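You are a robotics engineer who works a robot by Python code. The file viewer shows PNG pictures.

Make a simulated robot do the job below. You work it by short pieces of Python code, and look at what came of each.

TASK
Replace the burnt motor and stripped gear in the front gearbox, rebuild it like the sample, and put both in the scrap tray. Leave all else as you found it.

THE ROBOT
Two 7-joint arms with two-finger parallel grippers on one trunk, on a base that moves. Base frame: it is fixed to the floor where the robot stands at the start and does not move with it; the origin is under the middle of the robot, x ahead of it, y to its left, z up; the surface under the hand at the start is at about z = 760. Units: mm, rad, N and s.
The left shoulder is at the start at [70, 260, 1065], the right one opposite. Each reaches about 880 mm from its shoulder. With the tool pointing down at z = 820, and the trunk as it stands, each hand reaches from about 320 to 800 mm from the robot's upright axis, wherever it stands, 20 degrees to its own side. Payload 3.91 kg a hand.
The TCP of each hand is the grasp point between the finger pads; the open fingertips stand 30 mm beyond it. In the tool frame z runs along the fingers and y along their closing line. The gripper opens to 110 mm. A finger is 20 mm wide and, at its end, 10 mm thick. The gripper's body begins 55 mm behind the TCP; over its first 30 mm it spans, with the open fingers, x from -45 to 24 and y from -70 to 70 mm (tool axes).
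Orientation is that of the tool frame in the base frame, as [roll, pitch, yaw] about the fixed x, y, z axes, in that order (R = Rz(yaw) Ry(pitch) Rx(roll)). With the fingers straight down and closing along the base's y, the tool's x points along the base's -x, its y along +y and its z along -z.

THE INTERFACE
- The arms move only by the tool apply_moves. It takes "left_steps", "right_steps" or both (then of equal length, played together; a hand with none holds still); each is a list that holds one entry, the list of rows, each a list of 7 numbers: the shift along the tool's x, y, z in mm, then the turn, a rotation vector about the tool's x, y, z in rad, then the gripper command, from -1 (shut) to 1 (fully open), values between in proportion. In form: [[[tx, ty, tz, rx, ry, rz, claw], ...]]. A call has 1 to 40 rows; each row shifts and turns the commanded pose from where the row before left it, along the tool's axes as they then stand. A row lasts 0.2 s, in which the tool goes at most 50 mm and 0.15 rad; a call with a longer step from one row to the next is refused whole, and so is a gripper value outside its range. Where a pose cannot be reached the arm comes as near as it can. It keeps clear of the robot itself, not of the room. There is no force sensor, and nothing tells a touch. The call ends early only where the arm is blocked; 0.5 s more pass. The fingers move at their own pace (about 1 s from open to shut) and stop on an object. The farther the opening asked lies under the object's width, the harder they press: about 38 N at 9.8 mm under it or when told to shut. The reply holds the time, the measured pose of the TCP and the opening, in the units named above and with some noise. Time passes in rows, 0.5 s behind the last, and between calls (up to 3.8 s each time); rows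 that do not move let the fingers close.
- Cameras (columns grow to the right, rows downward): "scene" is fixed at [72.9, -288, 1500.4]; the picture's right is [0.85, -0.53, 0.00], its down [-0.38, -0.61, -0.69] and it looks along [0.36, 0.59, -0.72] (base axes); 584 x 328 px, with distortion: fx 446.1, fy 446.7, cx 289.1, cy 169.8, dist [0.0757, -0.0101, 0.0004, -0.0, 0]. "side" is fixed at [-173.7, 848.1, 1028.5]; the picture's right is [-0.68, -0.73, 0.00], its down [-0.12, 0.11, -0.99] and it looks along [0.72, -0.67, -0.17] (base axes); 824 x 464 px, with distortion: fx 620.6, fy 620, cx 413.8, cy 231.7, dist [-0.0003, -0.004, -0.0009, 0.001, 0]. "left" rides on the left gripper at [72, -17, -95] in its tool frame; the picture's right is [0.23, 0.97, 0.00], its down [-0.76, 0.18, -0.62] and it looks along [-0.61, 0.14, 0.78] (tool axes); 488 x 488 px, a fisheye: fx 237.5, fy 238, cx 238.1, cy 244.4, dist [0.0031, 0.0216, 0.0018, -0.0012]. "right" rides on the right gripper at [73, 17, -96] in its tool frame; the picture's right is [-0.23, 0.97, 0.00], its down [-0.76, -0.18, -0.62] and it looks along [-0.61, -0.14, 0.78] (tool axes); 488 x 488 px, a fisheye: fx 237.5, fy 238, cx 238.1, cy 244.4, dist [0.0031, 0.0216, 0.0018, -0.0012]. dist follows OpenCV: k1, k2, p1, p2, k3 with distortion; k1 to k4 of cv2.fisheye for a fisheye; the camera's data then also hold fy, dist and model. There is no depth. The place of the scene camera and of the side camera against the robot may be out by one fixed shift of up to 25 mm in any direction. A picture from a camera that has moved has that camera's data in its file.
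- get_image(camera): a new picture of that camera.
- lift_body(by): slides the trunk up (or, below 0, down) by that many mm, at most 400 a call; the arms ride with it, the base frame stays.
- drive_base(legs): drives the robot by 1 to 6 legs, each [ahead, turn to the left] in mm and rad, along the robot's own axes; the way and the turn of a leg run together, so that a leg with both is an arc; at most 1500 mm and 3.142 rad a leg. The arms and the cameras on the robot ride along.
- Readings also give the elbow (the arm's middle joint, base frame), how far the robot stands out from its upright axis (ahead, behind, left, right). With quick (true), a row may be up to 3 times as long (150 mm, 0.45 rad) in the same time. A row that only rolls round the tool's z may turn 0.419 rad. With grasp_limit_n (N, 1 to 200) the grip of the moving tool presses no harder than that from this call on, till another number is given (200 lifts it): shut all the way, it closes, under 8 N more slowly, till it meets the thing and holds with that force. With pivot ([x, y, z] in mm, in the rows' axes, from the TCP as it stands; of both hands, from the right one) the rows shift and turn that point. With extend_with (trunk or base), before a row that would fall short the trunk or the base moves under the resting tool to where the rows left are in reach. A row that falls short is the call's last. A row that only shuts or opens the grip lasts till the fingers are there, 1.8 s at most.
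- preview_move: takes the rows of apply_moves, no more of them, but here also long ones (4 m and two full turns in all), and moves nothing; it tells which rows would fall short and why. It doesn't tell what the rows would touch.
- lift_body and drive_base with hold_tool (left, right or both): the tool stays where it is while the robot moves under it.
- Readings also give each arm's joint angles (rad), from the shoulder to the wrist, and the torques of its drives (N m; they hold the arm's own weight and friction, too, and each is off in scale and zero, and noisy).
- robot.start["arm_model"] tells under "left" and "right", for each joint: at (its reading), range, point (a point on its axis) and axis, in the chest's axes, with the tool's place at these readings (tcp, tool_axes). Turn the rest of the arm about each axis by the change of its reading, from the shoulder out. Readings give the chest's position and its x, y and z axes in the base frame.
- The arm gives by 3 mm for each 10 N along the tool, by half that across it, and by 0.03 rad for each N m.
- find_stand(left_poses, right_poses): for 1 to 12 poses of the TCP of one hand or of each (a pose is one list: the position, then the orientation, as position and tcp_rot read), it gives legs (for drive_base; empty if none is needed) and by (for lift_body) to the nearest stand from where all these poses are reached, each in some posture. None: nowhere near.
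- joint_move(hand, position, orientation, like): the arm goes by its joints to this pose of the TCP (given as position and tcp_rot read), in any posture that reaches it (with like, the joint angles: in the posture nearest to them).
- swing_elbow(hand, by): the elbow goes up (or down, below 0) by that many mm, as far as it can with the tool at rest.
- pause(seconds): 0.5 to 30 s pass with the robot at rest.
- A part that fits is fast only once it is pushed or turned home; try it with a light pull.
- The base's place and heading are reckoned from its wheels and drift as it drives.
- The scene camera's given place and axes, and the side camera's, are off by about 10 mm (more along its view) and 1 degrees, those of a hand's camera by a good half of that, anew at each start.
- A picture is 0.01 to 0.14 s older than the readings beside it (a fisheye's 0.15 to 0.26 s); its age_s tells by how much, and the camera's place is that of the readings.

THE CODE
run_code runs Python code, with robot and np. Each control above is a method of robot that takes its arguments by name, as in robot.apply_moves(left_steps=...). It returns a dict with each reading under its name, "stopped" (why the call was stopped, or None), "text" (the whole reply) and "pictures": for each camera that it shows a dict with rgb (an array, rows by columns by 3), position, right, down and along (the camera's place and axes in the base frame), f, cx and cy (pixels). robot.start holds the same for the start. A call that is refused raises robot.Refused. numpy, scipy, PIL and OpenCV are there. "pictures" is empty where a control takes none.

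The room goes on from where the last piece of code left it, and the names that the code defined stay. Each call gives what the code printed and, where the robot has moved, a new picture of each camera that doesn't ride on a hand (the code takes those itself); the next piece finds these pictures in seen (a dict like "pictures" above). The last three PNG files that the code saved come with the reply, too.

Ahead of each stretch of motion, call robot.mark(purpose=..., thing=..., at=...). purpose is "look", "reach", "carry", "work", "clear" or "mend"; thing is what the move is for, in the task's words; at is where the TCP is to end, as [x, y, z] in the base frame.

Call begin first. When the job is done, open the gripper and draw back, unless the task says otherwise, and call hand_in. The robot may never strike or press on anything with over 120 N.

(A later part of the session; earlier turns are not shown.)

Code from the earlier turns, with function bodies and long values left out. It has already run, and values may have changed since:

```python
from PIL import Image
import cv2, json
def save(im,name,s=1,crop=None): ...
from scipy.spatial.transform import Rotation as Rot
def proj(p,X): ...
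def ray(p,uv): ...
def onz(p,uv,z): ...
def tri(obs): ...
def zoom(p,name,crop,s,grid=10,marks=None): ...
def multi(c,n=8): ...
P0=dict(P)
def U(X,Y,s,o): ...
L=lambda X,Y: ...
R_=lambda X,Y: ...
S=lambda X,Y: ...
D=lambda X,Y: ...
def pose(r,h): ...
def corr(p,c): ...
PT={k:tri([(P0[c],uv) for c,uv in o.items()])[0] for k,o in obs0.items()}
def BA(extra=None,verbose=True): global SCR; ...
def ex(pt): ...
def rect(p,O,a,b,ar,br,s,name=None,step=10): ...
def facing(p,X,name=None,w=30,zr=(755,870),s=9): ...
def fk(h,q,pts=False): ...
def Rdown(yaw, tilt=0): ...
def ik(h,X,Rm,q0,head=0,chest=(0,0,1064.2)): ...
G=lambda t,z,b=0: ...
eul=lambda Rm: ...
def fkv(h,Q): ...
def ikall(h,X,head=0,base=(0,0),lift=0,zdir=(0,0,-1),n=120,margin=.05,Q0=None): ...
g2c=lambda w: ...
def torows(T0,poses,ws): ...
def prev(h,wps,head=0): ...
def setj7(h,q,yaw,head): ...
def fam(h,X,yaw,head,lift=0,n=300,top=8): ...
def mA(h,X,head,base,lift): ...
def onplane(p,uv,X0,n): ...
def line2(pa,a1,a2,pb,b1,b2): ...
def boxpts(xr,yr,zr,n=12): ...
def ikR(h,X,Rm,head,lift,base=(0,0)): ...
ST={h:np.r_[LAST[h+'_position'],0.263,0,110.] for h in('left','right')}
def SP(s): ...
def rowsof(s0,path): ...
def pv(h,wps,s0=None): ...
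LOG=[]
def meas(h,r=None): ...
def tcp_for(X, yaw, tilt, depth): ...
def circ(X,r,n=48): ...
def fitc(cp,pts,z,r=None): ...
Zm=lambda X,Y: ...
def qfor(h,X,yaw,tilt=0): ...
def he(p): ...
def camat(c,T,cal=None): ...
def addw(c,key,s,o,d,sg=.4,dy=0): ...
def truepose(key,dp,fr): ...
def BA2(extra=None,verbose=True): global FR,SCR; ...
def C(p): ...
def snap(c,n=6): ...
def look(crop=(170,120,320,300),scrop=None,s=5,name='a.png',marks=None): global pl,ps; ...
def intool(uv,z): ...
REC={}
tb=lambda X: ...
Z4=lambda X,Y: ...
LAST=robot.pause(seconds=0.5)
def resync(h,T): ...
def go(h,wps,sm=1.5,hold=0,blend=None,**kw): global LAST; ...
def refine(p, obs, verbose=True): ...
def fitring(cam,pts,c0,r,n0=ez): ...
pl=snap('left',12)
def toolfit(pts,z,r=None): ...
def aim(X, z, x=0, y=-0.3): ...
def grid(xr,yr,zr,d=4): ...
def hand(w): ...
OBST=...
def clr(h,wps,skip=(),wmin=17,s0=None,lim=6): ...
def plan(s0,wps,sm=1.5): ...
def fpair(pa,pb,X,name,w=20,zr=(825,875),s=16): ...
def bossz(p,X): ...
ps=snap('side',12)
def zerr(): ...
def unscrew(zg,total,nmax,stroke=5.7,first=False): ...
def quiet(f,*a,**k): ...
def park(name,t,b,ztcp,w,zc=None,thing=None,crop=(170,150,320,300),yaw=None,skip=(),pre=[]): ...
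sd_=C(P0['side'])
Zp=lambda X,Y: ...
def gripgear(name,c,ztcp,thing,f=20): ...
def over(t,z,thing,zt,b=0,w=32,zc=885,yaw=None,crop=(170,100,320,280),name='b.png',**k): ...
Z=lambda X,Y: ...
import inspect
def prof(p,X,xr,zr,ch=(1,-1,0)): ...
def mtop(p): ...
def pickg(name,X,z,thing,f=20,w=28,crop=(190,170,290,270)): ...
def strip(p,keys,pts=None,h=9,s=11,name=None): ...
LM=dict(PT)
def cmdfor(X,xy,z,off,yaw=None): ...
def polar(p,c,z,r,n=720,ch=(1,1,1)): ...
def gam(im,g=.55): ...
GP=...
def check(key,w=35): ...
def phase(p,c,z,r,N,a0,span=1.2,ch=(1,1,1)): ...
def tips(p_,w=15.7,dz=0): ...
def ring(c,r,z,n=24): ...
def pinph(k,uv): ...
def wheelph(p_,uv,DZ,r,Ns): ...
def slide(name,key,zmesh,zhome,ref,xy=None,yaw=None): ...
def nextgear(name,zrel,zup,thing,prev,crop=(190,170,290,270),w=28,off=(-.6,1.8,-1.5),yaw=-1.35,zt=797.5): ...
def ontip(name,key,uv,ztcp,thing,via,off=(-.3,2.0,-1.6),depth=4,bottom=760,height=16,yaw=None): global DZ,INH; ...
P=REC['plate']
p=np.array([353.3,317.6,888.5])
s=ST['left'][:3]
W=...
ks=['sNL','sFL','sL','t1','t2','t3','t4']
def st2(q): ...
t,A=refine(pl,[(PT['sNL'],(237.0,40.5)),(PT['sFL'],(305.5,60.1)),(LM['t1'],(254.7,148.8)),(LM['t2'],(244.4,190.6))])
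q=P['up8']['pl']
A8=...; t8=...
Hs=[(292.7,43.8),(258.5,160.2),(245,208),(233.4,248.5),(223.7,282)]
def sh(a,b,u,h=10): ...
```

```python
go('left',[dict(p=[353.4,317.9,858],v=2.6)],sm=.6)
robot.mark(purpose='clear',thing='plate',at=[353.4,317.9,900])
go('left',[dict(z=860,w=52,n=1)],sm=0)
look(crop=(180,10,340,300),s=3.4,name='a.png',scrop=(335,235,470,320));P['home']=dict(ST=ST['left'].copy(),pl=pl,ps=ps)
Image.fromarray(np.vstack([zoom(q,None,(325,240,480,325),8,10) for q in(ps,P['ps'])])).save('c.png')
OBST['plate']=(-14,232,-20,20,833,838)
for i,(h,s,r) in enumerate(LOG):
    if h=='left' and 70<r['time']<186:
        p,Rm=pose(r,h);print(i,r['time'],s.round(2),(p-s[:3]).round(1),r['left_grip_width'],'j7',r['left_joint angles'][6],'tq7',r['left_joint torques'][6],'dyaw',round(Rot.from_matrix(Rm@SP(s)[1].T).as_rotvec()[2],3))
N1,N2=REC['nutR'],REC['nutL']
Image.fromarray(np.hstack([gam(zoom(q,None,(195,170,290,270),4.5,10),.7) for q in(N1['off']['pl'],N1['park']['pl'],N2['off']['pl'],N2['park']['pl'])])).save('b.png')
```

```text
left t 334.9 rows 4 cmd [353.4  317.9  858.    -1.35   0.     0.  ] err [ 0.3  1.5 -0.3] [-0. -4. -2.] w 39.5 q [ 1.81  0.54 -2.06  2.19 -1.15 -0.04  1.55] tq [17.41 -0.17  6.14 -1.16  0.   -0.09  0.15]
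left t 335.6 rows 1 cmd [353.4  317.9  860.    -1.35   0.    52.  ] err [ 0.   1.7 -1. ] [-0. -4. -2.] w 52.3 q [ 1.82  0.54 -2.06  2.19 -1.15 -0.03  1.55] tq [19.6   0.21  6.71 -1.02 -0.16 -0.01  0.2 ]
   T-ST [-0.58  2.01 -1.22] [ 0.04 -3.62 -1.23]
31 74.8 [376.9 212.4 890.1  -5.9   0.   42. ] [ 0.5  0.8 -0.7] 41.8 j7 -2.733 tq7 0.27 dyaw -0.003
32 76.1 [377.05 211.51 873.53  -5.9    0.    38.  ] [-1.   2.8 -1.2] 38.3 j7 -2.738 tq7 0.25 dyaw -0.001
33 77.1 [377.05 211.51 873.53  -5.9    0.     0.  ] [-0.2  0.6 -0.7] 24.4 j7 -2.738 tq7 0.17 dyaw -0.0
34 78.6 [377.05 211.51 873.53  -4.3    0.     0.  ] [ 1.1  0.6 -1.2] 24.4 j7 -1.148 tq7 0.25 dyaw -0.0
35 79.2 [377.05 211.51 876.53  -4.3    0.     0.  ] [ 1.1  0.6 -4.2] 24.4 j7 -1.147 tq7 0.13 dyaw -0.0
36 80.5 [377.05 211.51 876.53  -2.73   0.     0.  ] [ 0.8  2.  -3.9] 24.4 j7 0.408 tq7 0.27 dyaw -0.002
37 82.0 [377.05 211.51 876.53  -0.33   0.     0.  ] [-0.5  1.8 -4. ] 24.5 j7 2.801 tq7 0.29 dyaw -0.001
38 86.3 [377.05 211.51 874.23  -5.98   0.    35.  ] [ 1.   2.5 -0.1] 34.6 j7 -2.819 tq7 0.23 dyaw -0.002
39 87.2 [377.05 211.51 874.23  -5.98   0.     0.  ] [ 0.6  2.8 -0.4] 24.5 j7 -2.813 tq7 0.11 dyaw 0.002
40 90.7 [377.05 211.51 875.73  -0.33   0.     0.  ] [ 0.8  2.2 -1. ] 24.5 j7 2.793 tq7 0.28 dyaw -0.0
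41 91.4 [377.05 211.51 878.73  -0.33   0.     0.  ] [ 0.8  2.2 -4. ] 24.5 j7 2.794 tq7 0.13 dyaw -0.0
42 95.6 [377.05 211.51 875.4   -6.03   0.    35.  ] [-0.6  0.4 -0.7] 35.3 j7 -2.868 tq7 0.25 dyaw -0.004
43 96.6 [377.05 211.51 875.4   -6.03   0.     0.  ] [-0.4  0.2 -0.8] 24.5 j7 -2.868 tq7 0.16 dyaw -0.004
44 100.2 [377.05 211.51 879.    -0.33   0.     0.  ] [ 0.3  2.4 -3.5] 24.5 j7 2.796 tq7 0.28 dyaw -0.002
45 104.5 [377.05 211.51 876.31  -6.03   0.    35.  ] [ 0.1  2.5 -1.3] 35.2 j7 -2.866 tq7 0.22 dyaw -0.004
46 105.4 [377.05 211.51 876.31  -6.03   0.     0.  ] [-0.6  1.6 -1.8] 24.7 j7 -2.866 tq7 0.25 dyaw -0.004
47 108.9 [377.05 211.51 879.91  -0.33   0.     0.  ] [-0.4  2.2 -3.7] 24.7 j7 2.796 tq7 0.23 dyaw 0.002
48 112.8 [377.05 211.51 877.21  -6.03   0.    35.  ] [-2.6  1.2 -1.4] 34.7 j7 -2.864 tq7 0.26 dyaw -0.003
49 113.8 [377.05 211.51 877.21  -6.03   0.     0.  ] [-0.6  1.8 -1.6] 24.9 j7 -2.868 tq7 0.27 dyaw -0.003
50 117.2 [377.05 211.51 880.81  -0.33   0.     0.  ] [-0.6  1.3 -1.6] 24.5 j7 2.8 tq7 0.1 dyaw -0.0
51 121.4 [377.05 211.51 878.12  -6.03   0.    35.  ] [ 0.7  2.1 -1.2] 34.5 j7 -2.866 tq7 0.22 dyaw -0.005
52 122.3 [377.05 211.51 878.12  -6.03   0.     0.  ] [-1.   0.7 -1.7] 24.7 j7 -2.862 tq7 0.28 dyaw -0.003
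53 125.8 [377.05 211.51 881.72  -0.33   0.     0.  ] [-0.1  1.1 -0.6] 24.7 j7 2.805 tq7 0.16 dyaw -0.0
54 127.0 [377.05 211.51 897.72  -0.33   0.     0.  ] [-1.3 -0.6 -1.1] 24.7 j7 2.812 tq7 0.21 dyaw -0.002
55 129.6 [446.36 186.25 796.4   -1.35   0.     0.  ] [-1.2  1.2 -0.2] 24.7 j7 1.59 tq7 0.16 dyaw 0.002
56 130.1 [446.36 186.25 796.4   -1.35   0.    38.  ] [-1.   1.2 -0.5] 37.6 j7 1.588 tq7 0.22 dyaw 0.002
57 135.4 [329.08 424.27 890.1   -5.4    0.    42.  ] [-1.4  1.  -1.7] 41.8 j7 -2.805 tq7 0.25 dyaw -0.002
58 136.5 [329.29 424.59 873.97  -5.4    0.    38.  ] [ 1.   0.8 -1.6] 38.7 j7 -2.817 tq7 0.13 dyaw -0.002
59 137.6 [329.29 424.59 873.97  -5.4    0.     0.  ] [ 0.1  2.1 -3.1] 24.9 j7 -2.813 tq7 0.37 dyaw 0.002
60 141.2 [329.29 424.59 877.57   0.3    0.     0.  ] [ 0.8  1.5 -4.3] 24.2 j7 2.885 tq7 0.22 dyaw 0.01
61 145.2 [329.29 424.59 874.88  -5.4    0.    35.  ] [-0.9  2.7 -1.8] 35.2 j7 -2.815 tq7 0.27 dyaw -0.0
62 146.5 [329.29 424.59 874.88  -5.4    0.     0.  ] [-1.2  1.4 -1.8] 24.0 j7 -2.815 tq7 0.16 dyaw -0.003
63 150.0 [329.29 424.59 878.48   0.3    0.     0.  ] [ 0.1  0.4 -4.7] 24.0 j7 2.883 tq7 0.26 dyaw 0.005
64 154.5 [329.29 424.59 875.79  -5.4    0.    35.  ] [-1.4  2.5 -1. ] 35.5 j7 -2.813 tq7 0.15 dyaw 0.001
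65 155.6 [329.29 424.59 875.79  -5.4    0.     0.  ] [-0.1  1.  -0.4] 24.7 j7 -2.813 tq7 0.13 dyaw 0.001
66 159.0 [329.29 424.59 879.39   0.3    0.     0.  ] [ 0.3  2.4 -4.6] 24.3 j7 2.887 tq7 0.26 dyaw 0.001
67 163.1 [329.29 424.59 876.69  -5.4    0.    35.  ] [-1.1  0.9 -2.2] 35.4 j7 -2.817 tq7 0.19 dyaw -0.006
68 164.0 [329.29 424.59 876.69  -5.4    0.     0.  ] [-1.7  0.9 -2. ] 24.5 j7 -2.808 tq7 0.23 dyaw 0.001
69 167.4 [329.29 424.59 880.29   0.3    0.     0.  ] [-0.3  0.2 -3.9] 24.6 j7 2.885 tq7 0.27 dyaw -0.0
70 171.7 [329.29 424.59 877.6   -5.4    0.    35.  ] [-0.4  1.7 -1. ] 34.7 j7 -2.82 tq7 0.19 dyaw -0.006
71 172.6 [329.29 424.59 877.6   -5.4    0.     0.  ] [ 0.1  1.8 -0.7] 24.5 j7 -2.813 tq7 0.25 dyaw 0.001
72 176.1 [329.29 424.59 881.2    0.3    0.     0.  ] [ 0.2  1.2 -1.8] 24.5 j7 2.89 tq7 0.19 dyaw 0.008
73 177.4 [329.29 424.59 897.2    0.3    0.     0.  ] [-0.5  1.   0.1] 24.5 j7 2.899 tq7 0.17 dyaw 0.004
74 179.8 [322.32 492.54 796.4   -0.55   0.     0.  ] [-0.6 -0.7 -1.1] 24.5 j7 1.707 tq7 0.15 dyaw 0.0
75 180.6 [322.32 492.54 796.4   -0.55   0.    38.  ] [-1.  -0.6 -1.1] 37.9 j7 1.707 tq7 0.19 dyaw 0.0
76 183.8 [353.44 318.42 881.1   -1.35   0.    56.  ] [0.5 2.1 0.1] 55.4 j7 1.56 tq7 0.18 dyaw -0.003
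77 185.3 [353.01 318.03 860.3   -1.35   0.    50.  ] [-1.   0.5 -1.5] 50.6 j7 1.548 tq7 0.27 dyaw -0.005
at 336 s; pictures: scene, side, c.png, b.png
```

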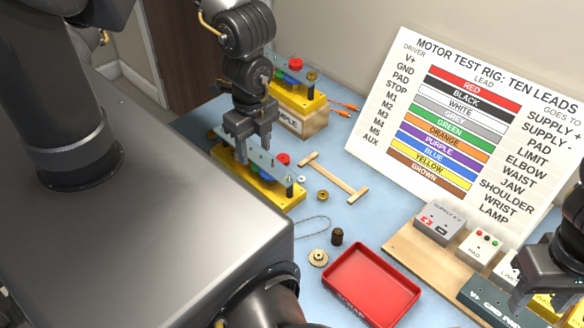

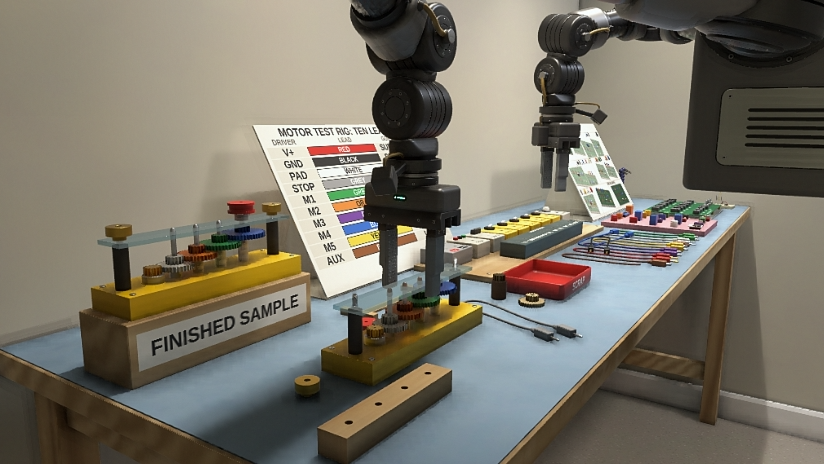

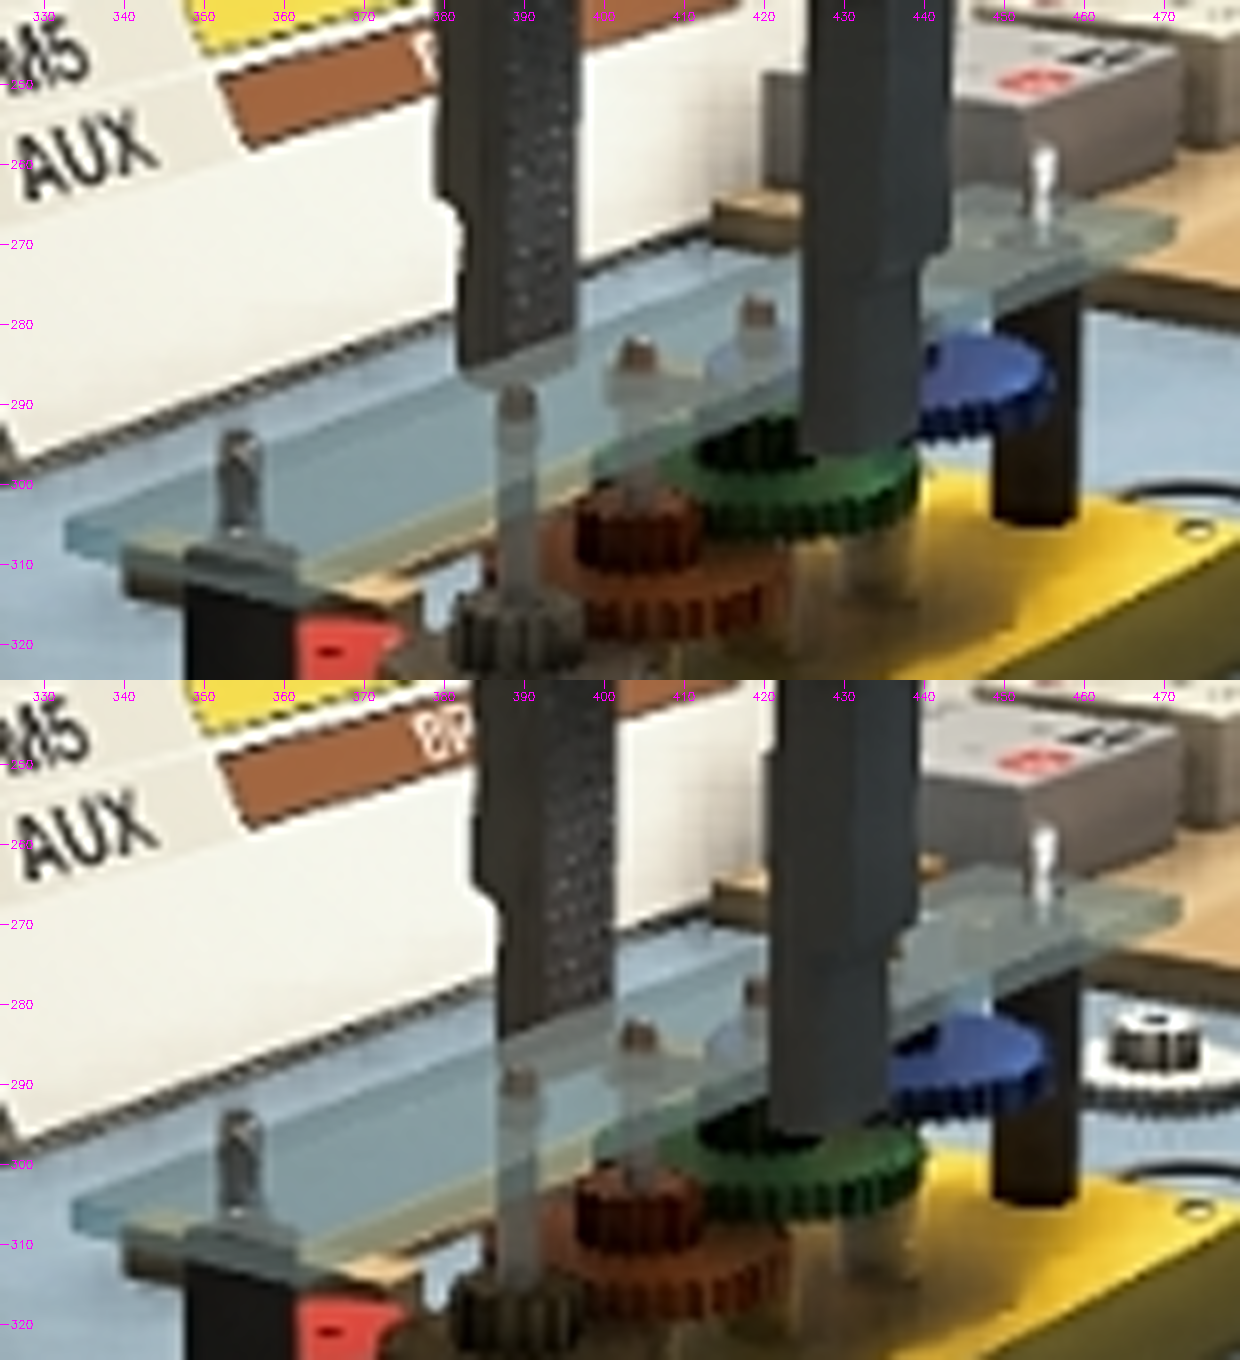

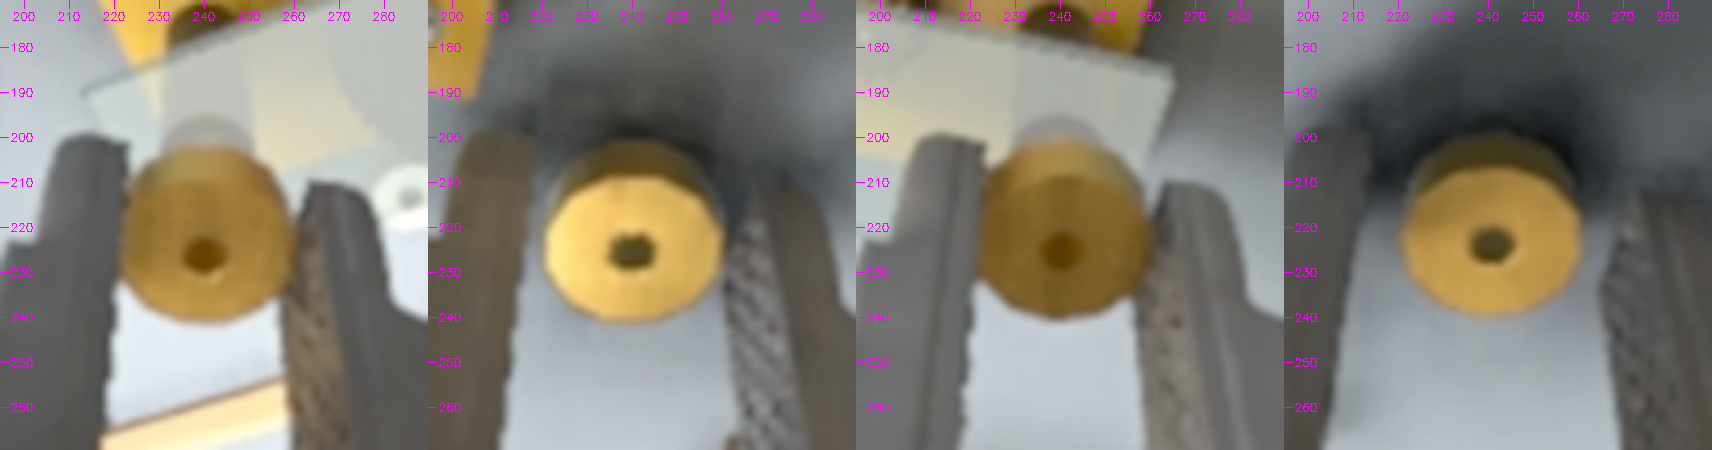

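```python
GP['nutL']=onz(C(N2['park']['pl']),np.array([240.9,223.8]),775);GP['nutR']=onz(C(N1['park']['pl']),np.array([240.0,225.3]),775);print(GP,N2['park']['pl']['T'][0],N1['park']['pl']['T'][0])
p=cmdfor(GP['nutL'],(0,-.4),795.0,(-.5,1.0,-1.2),-.55);print(p)
s=ST['left'][:3]
W=[dict(d=(0,0,10),v=10),dict(z=893,v=24),dict(p=np.r_[s[:2]*.3+p[:2]*.7,896],v=32,yaw=-.8,w=40,om=.145),dict(p=p+[0,0,75],v=30,yaw=-.55),dict(p=p+[0,0,10],v=24,w=38),dict(p=p,v=5)]
near=clr('left',W,skip=('nutLp',));assert all(v>2 for v in near.values())
robot.mark(purpose='reach',thing='left thumb nut',at=list(p))
go('left',W,sm=1.3)
go('left',[dict(w=0,n=1)],sm=0,grasp_limit_n=30)
look(crop=(195,175,290,270),s=8,name='a.png');N2['pick']=dict(ST=ST['left'].copy(),pl=pl,ps=ps);OBST.pop('nutLp')
```

```text
{'orange': array([416.53, 391.5 , 776.  ]), 'green': array([275.63, 308.11, 776.  ]), 'blue': array([290.33, 244.83, 776.  ]), 'nutL': array([320.29, 493.27, 775.  ]), 'nutR': array([445.39, 187.54, 775.  ])} [321.39 492.54 795.26] [445.57 187.69 795.67]
[321.   492.61 796.2 ]
   near: {'plate': 5.5}
left t 338.7 rows 14 cmd [321.   492.61 796.2   -0.55   0.    38.  ] err [-1.    1.59 -0.9 ] [-1. -4.  0.] w 38.5 q [ 1.7   0.96 -2.14  1.96 -1.11 -0.1   1.71] tq [16.51 -1.28  6.86 -0.22 -0.16 -0.09  0.22]
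left t 339.8 rows 1 cmd [321.   492.61 796.2   -0.55   0.     0.  ] err [ 0.    0.79 -0.4 ] [-1. -4.  0.] w 24.8 q [ 1.7   0.97 -2.14  1.96 -1.11 -0.1   1.71] tq [16.05 -1.29  6.83 -0.82 -0.04 -0.01  0.17]
   T-ST [-0.42  1.5  -0.92] [ 0.06 -4.23  2.2 ]
at 340 s; pictures: scene, side, a.png
```

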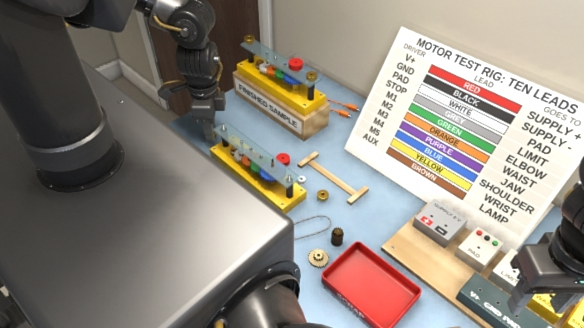

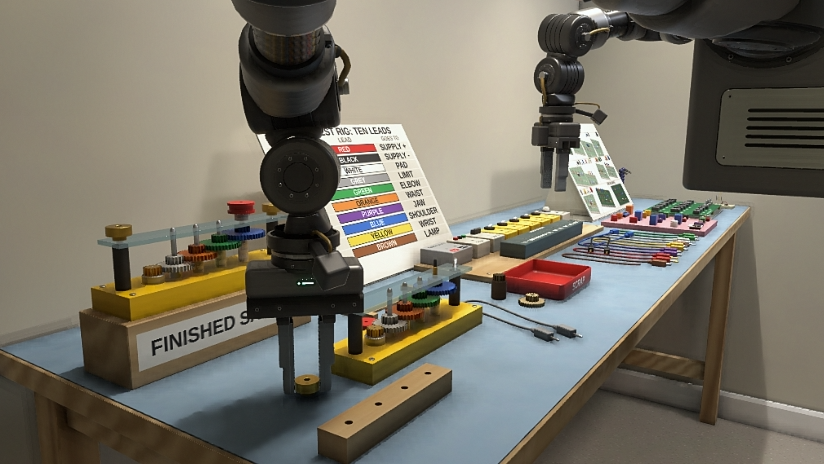

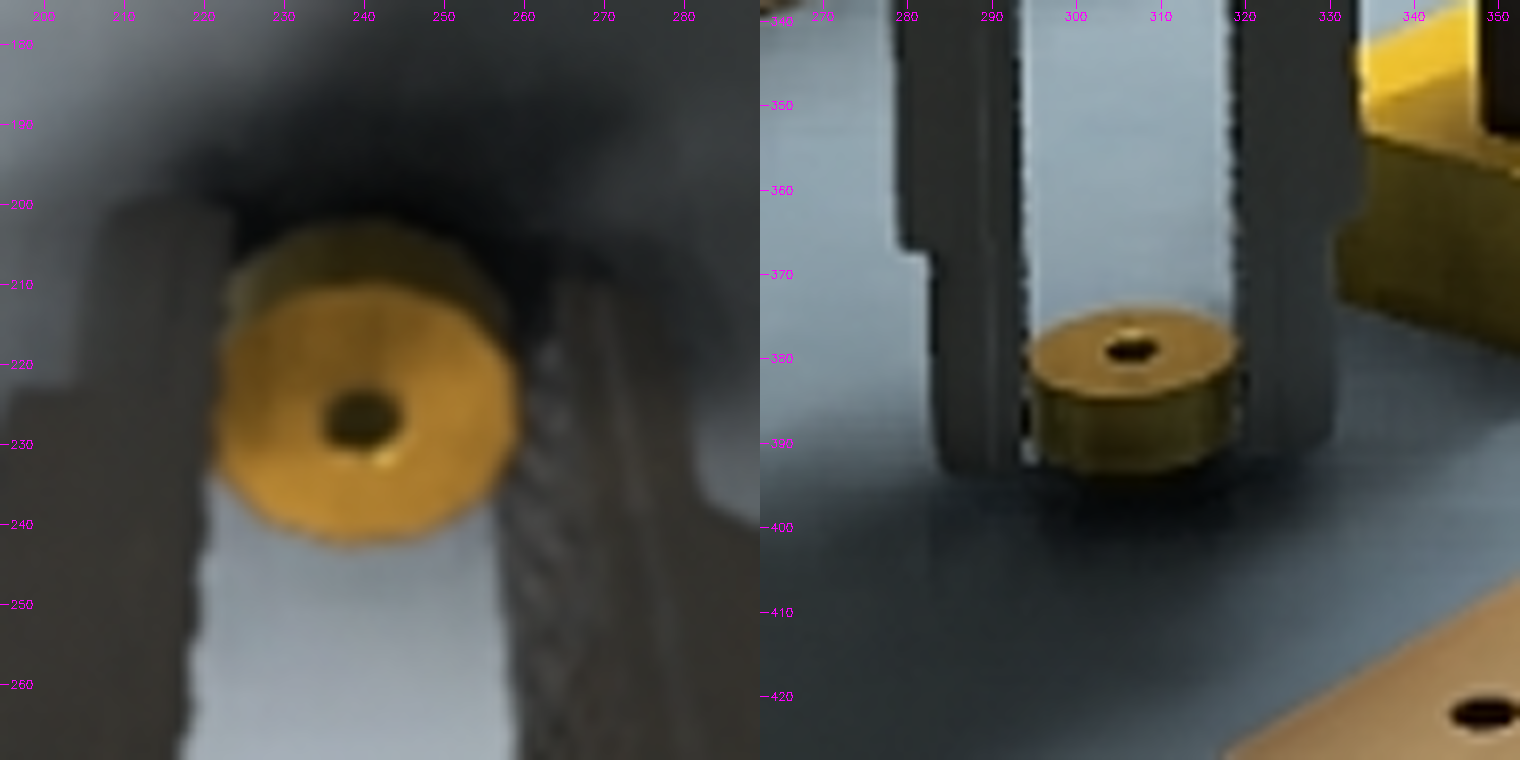

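```python
print(intool((239.8,227.0),20.3),intool((240.3,225.3),20.3))
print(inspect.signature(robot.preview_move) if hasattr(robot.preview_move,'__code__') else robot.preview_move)
for kw in(dict(pivot=[-1.3,0,0]),):
    try: print(robot.preview_move(left_steps=[[[0,0,0,0,0,.41,-1]]*4],**kw)['text'])
    except Exception as e: print('refused',e)
print(N2['off']['ST'],N2['off']['pl']['T'][0],N2['ST'])
```

```text
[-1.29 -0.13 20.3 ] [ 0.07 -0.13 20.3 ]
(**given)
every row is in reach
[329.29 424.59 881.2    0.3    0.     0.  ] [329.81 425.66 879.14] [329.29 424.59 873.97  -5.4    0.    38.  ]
at 340 s; pictures: scene, side
```

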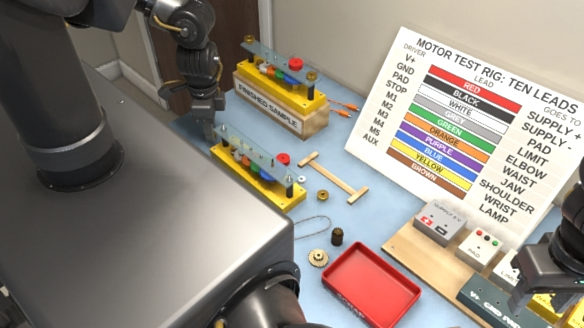

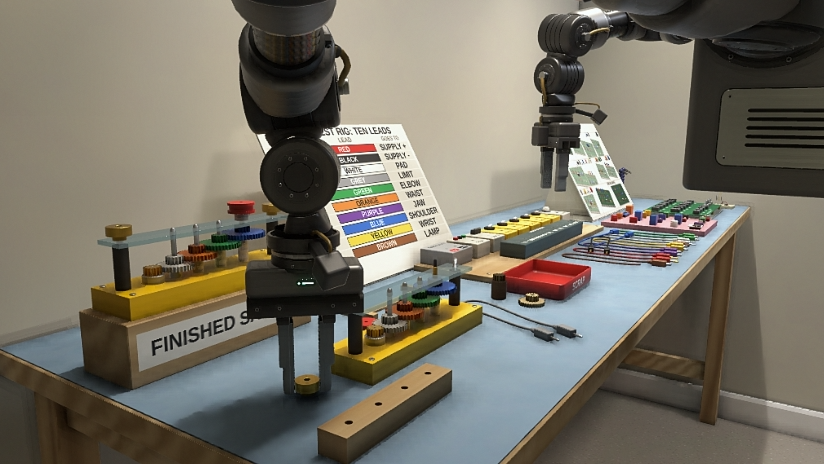

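```python
ks=['sNL','sFL','m','t1','t2','t3']
ontip('nutL','sL',(239.8,227.0),795.3,'left thumb nut',[dict(d=(0,0,16),v=10),dict(p=G(-66,880,8),v=30,yaw=-.15,om=.145),dict(p=G(-42,908,5),v=28,yaw=.15,om=.145)],off=(0,1.4,-1.5),height=15,yaw=.3,depth=4.5)
```

```text
in hand [-1.29 -0.13 20.3 ]
[328.02 423.89 886.6 ]
   near: {'studL': 5.1}
left t 343.5 rows 17 cmd [328.02 423.89 882.1    0.3    0.     0.  ] err [-0.22  1.01 -0.6 ] [ 2. -0. -0.] w 24.8 q [ 1.88  0.85 -2.07  2.18 -1.24  0.02  2.89] tq [17.05 -2.67  6.71 -1.63 -0.08 -0.13  0.18]
   T-ST [ 0.12  1.84 -0.92] [ 3.17 -0.43  0.27]
at 344 s; pictures: scene, side, a.png, b.png, c.png
```

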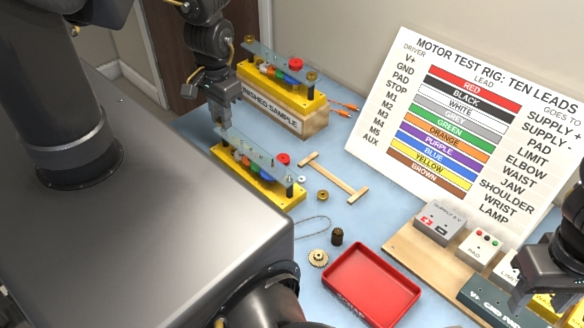

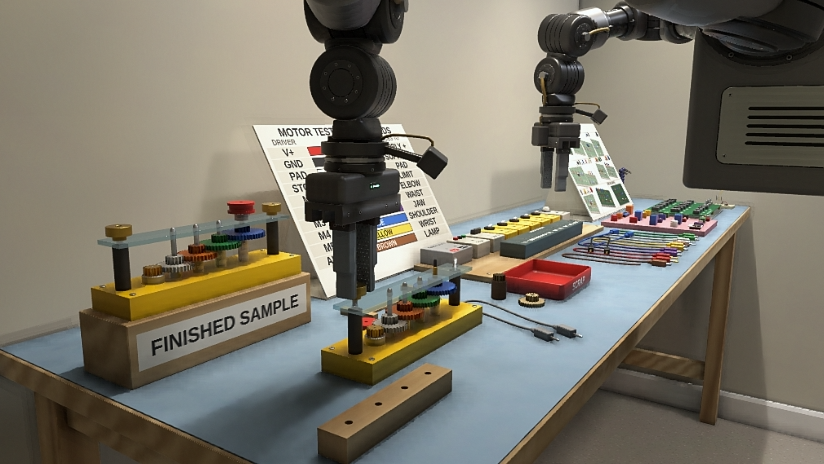

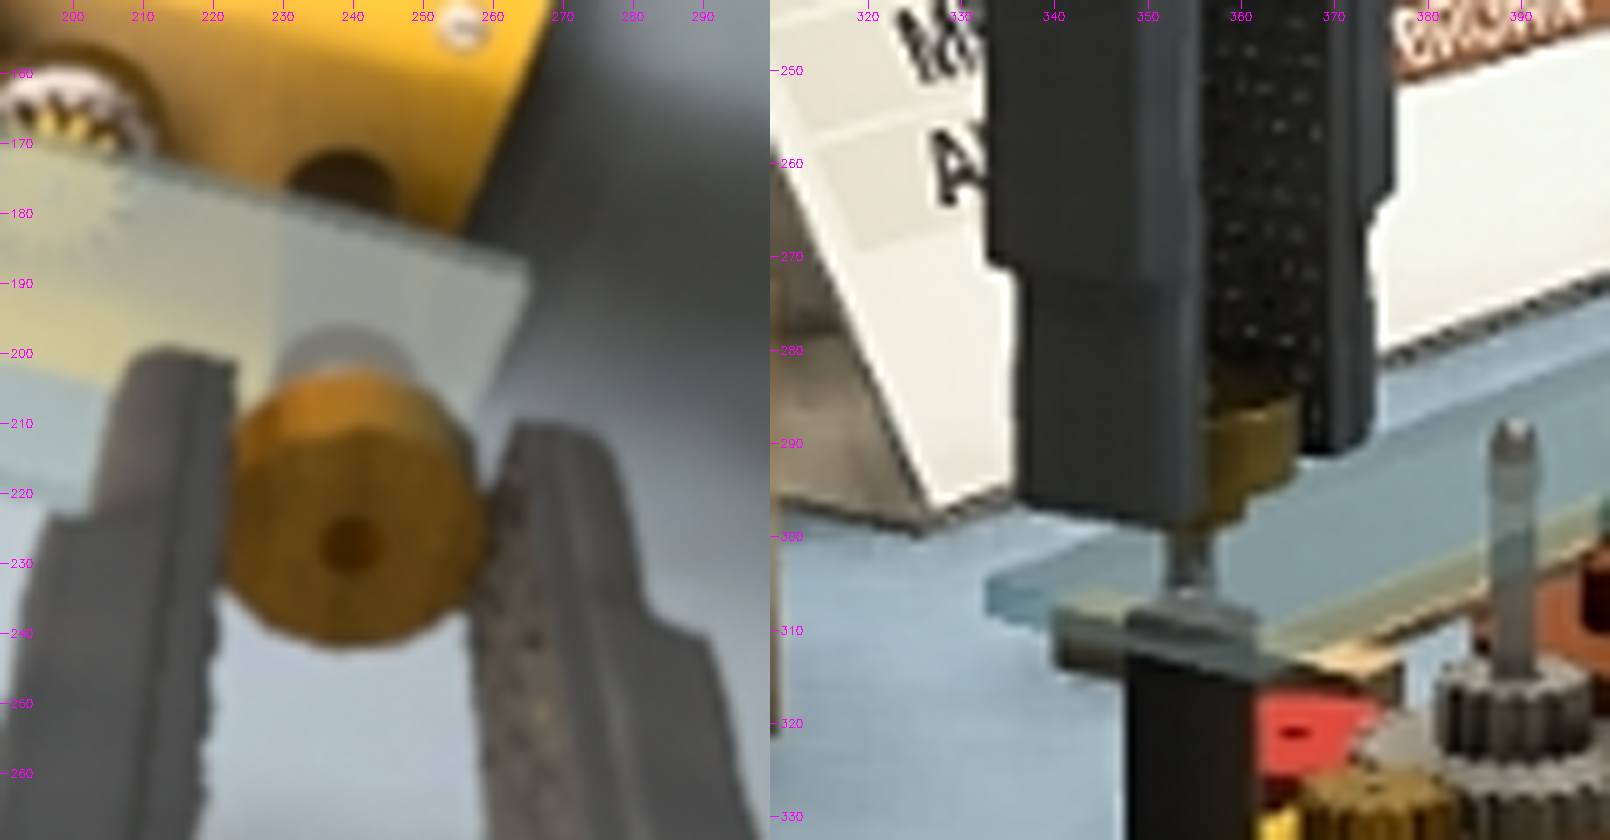

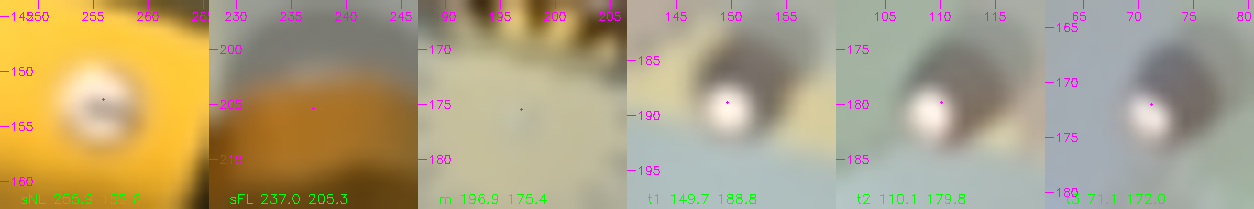

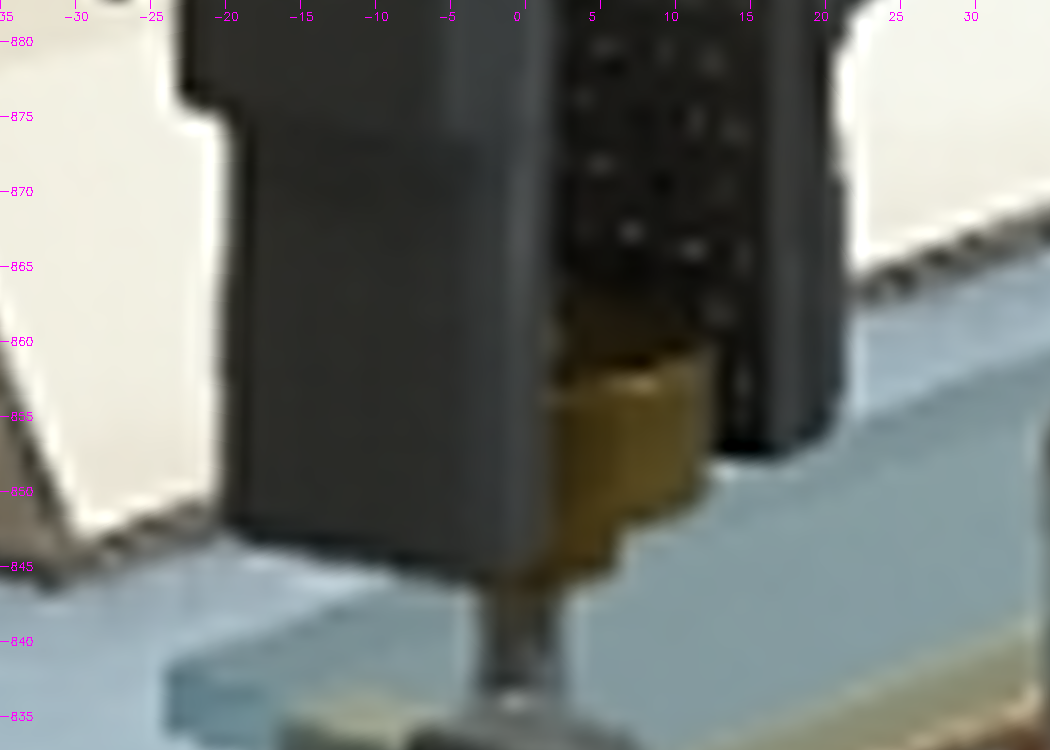

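```python
def turn(a,piv=None):
    global LAST
    if piv is not None:
        n=int(np.ceil(a/.41));A0=SP(ST['left'])[1];pw=ST['left'][:3]+A0@piv
        try:
            r=robot.apply_moves(left_steps=[[[0,0,0,0,0,a/n,-1]]*n],pivot=[float(v) for v in piv])
            LAST=r;ST['left'][3]-=a;ST['left'][:3]=pw-SP(ST['left'])[1]@piv
            LOG.append(('left',ST['left'].copy(),{k:v for k,v in r.items() if k!='pictures'}))
            print('pivot turn',r['time'],r['stopped'],ST['left'],meas('left'),r['left_grip_width'],r['left_joint torques'],r['left_joint angles'][6])
            if r['stopped']: raise RuntimeError(r['text'])
            return
        except robot.Refused as e: print('refused',e)
    go('left',[dict(roll=-a)],sm=0)
robot.mark(purpose='work',thing='left thumb nut',at=[329.3,424.5,873])
go('left',[dict(z=876,v=2.5)],sm=.6);e0=zerr();print(e0)
a0=facing(snap('side'),LM['sL'],w=25,zr=(830,875),s=15)
turn(5.7,np.array([-1.3,0,0]));print(zerr())
look(crop=(190,150,300,270),s=7,name='a.png')
Image.fromarray(np.hstack([a0,facing(ps,LM['sL'],w=25,zr=(830,875),s=15)])).save('c.png')
```

```text
left t 344.5 rows 4 cmd [328.02 423.89 876.     0.3    0.     0.  ] err [-0.32  0.61  2.3 ] [ 2. -0. -0.] w 24.8 q [ 1.87  0.85 -2.07  2.17 -1.24  0.01  2.88] tq [15.52 -2.    5.64 -1.88 -0.19 -0.36  0.13]
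1.243111057800661
pivot turn 347.8 None [328.44 423.27 876.    -5.4    0.     0.  ] (array([-1.44,  2.23,  0.9 ]), array([-1.17,  1.73,  1.41])) 24.8 [16.25, -1.88, 5.25, -1.46, -0.61, -0.37, 0.17] -2.812
0.0895437376772179
   T-ST [-0.35  1.76  0.09] [-1.5   1.97  1.98]
at 348 s; pictures: scene, side, a.png, c.png
```

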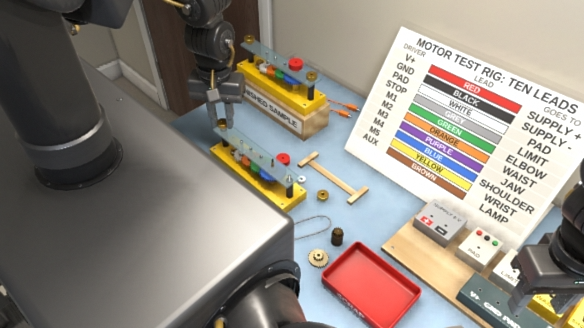

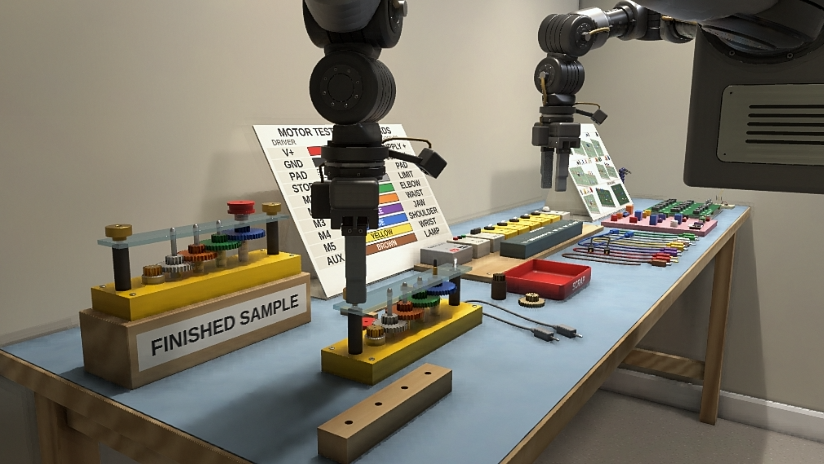

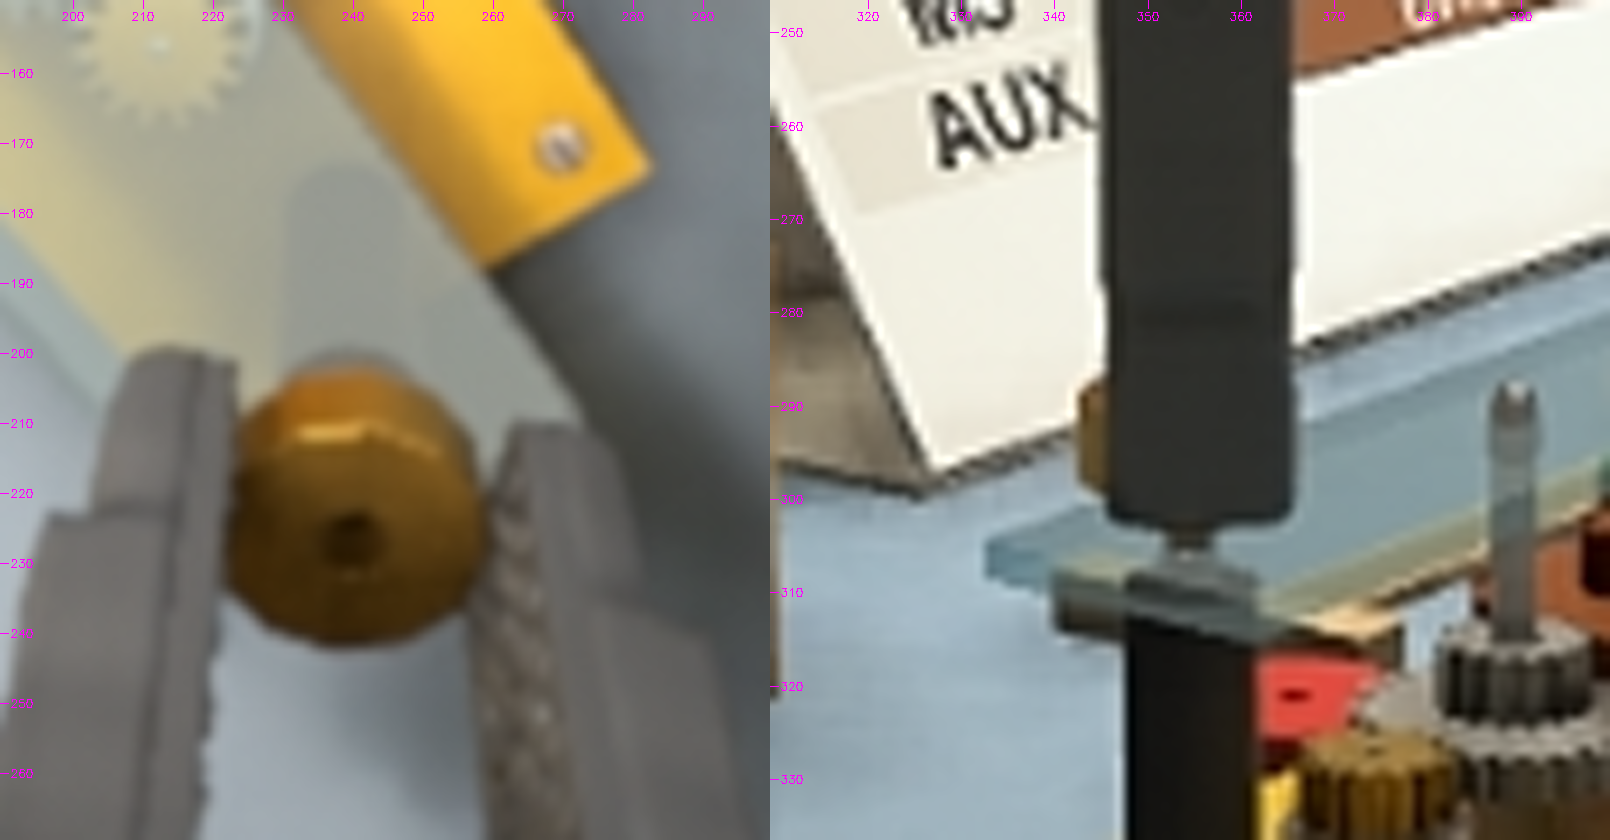

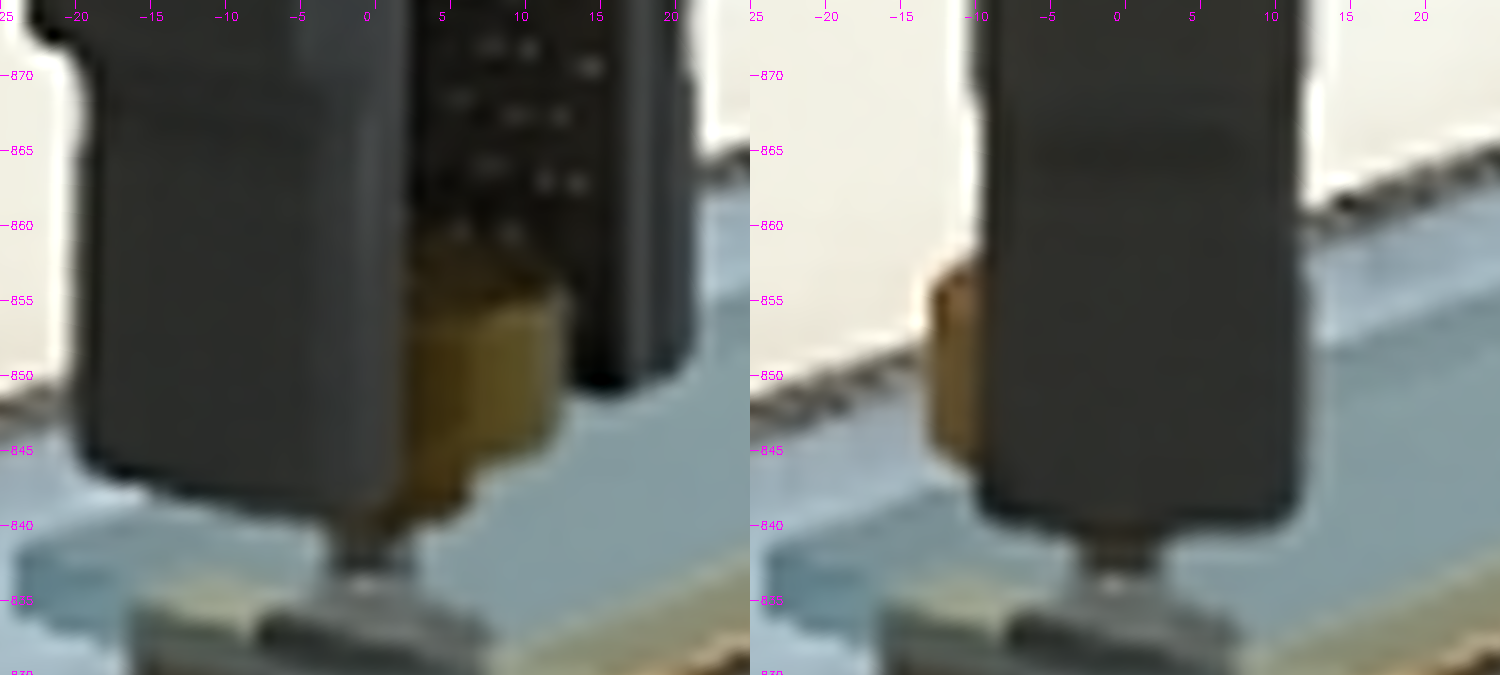

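```python
def nutlow(p_,X,xr=(8,10.5)):
    Z,v=prof(p_,X,xr,(836,850),ch=(0,0,1));lo=v[-30:].mean();hi=v[:25].mean();return round(Z[np.argmax(v<(lo+hi)/2)],2)
SHOTS=[]
def stroke(xy,zg,key,a=5.7,f=30,back=5.7,pre=1.5):
    go('left',[dict(p=[xy[0],xy[1],zg],w=35,n=1),dict(n=1),dict(roll=back)],sm=0)
    s_=snap('side');SHOTS.append(s_);print('   nut low edge',nutlow(s_,LM[key]))
    go('left',[dict(w=0,n=1)],sm=0,grasp_limit_n=f)
    go('left',[dict(d=(0,0,-pre),n=1),dict(roll=-a)],sm=0)
print('home',nutlow(P0['side'],LM['sL']))
for i in range(3):
    stroke((329.35,424.1),876.8-.9*i,'sL')
    if abs(LAST['left_joint torques'][6]-.2)>.2: break
look(crop=(190,150,300,270),s=7,name='a.png')
Image.fromarray(np.hstack([facing(q,LM['sL'],w=18,zr=(830,865),s=10) for q in SHOTS+[ps,P0['side']]])).save('c.png')
```

```text
home 840.0
left t 351.6 rows 16 cmd [329.35 424.1  876.8    0.3    0.    35.  ] err [ 0.25  1.6  -0.6 ] [-1. -0.  3.] w 34.6 q [ 1.84  0.86 -2.02  2.16 -1.27  0.01  2.88] tq [17.04 -2.35  6.52 -0.66 -0.13 -0.12  0.24]
   nut low edge 843.5
left t 352.5 rows 1 cmd [329.35 424.1  876.8    0.3    0.     0.  ] err [ 0.55  1.1  -0.7 ] [-2. -1.  5.] w 24.7 q [ 1.83  0.86 -2.02  2.16 -1.27  0.01  2.88] tq [16.65 -0.35  6.42 -0.58 -0.65  0.09  0.19]
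left t 356.0 rows 15 cmd [329.35 424.1  875.3   -5.4    0.     0.  ] err [1.25 1.1  0.2 ] [ 0. -1. -3.] w 24.6 q [ 1.92  0.83 -2.15  2.17 -1.18  0.01 -2.82] tq [15.33 -2.45  5.69 -1.34 -0.21 -0.03  0.16]
left t 359.8 rows 16 cmd [329.35 424.1  875.9    0.3    0.    35.  ] err [-0.25  2.1  -2.1 ] [5. 0. 1.] w 35.2 q [ 1.83  0.86 -2.01  2.16 -1.28  0.01  2.88] tq [16.77 -0.89  7.03 -1.49 -0.2  -0.05  0.09]
   nut low edge 842.55
left t 360.8 rows 1 cmd [329.35 424.1  875.9    0.3    0.     0.  ] err [-1.35  1.7  -1.4 ] [4. 0. 1.] w 24.5 q [ 1.83  0.86 -2.01  2.17 -1.28  0.01  2.88] tq [17.49 -0.28  6.02 -2.48 -1.05 -0.49  0.16]
left t 364.3 rows 15 cmd [329.35 424.1  874.4   -5.4    0.     0.  ] err [-0.45  1.6  -1.  ] [-2. -1.  0.] w 24.4 q [ 1.92  0.82 -2.17  2.17 -1.16  0.01 -2.82] tq [16.84 -3.2   6.38 -1.38 -0.36 -0.13  0.19]
left t 368.3 rows 16 cmd [329.35 424.1  875.     0.3    0.    35.  ] err [-0.25  1.4  -0.7 ] [ 3. -3.  1.] w 35.4 q [ 1.83  0.86 -2.02  2.17 -1.27 -0.01  2.88] tq [16.42 -1.97  6.89 -1.15 -0.14 -0.06  0.28]
   nut low edge 841.4
left t 369.2 rows 1 cmd [329.35 424.1  875.     0.3    0.     0.  ] err [-1.35  1.7  -0.8 ] [ 2. -5.  1.] w 24.8 q [ 1.83  0.86 -2.02  2.17 -1.27 -0.01  2.88] tq [17.67 -0.85  5.96 -1.52 -0.9  -0.42  0.24]
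left t 372.7 rows 15 cmd [329.35 424.1  873.5   -5.4    0.     0.  ] err [ 0.05  2.1  -0.1 ] [ 2.  2. -8.] w 24.8 q [ 1.91  0.82 -2.17  2.16 -1.16  0.01 -2.83] tq [17.28 -1.88  5.54 -1.96 -0.57 -0.39  0.13]
   T-ST [ 0.62  2.43 -0.21] [ 1.55  0.9  -7.33]
at 373 s; pictures: scene, side, a.png, c.png
```

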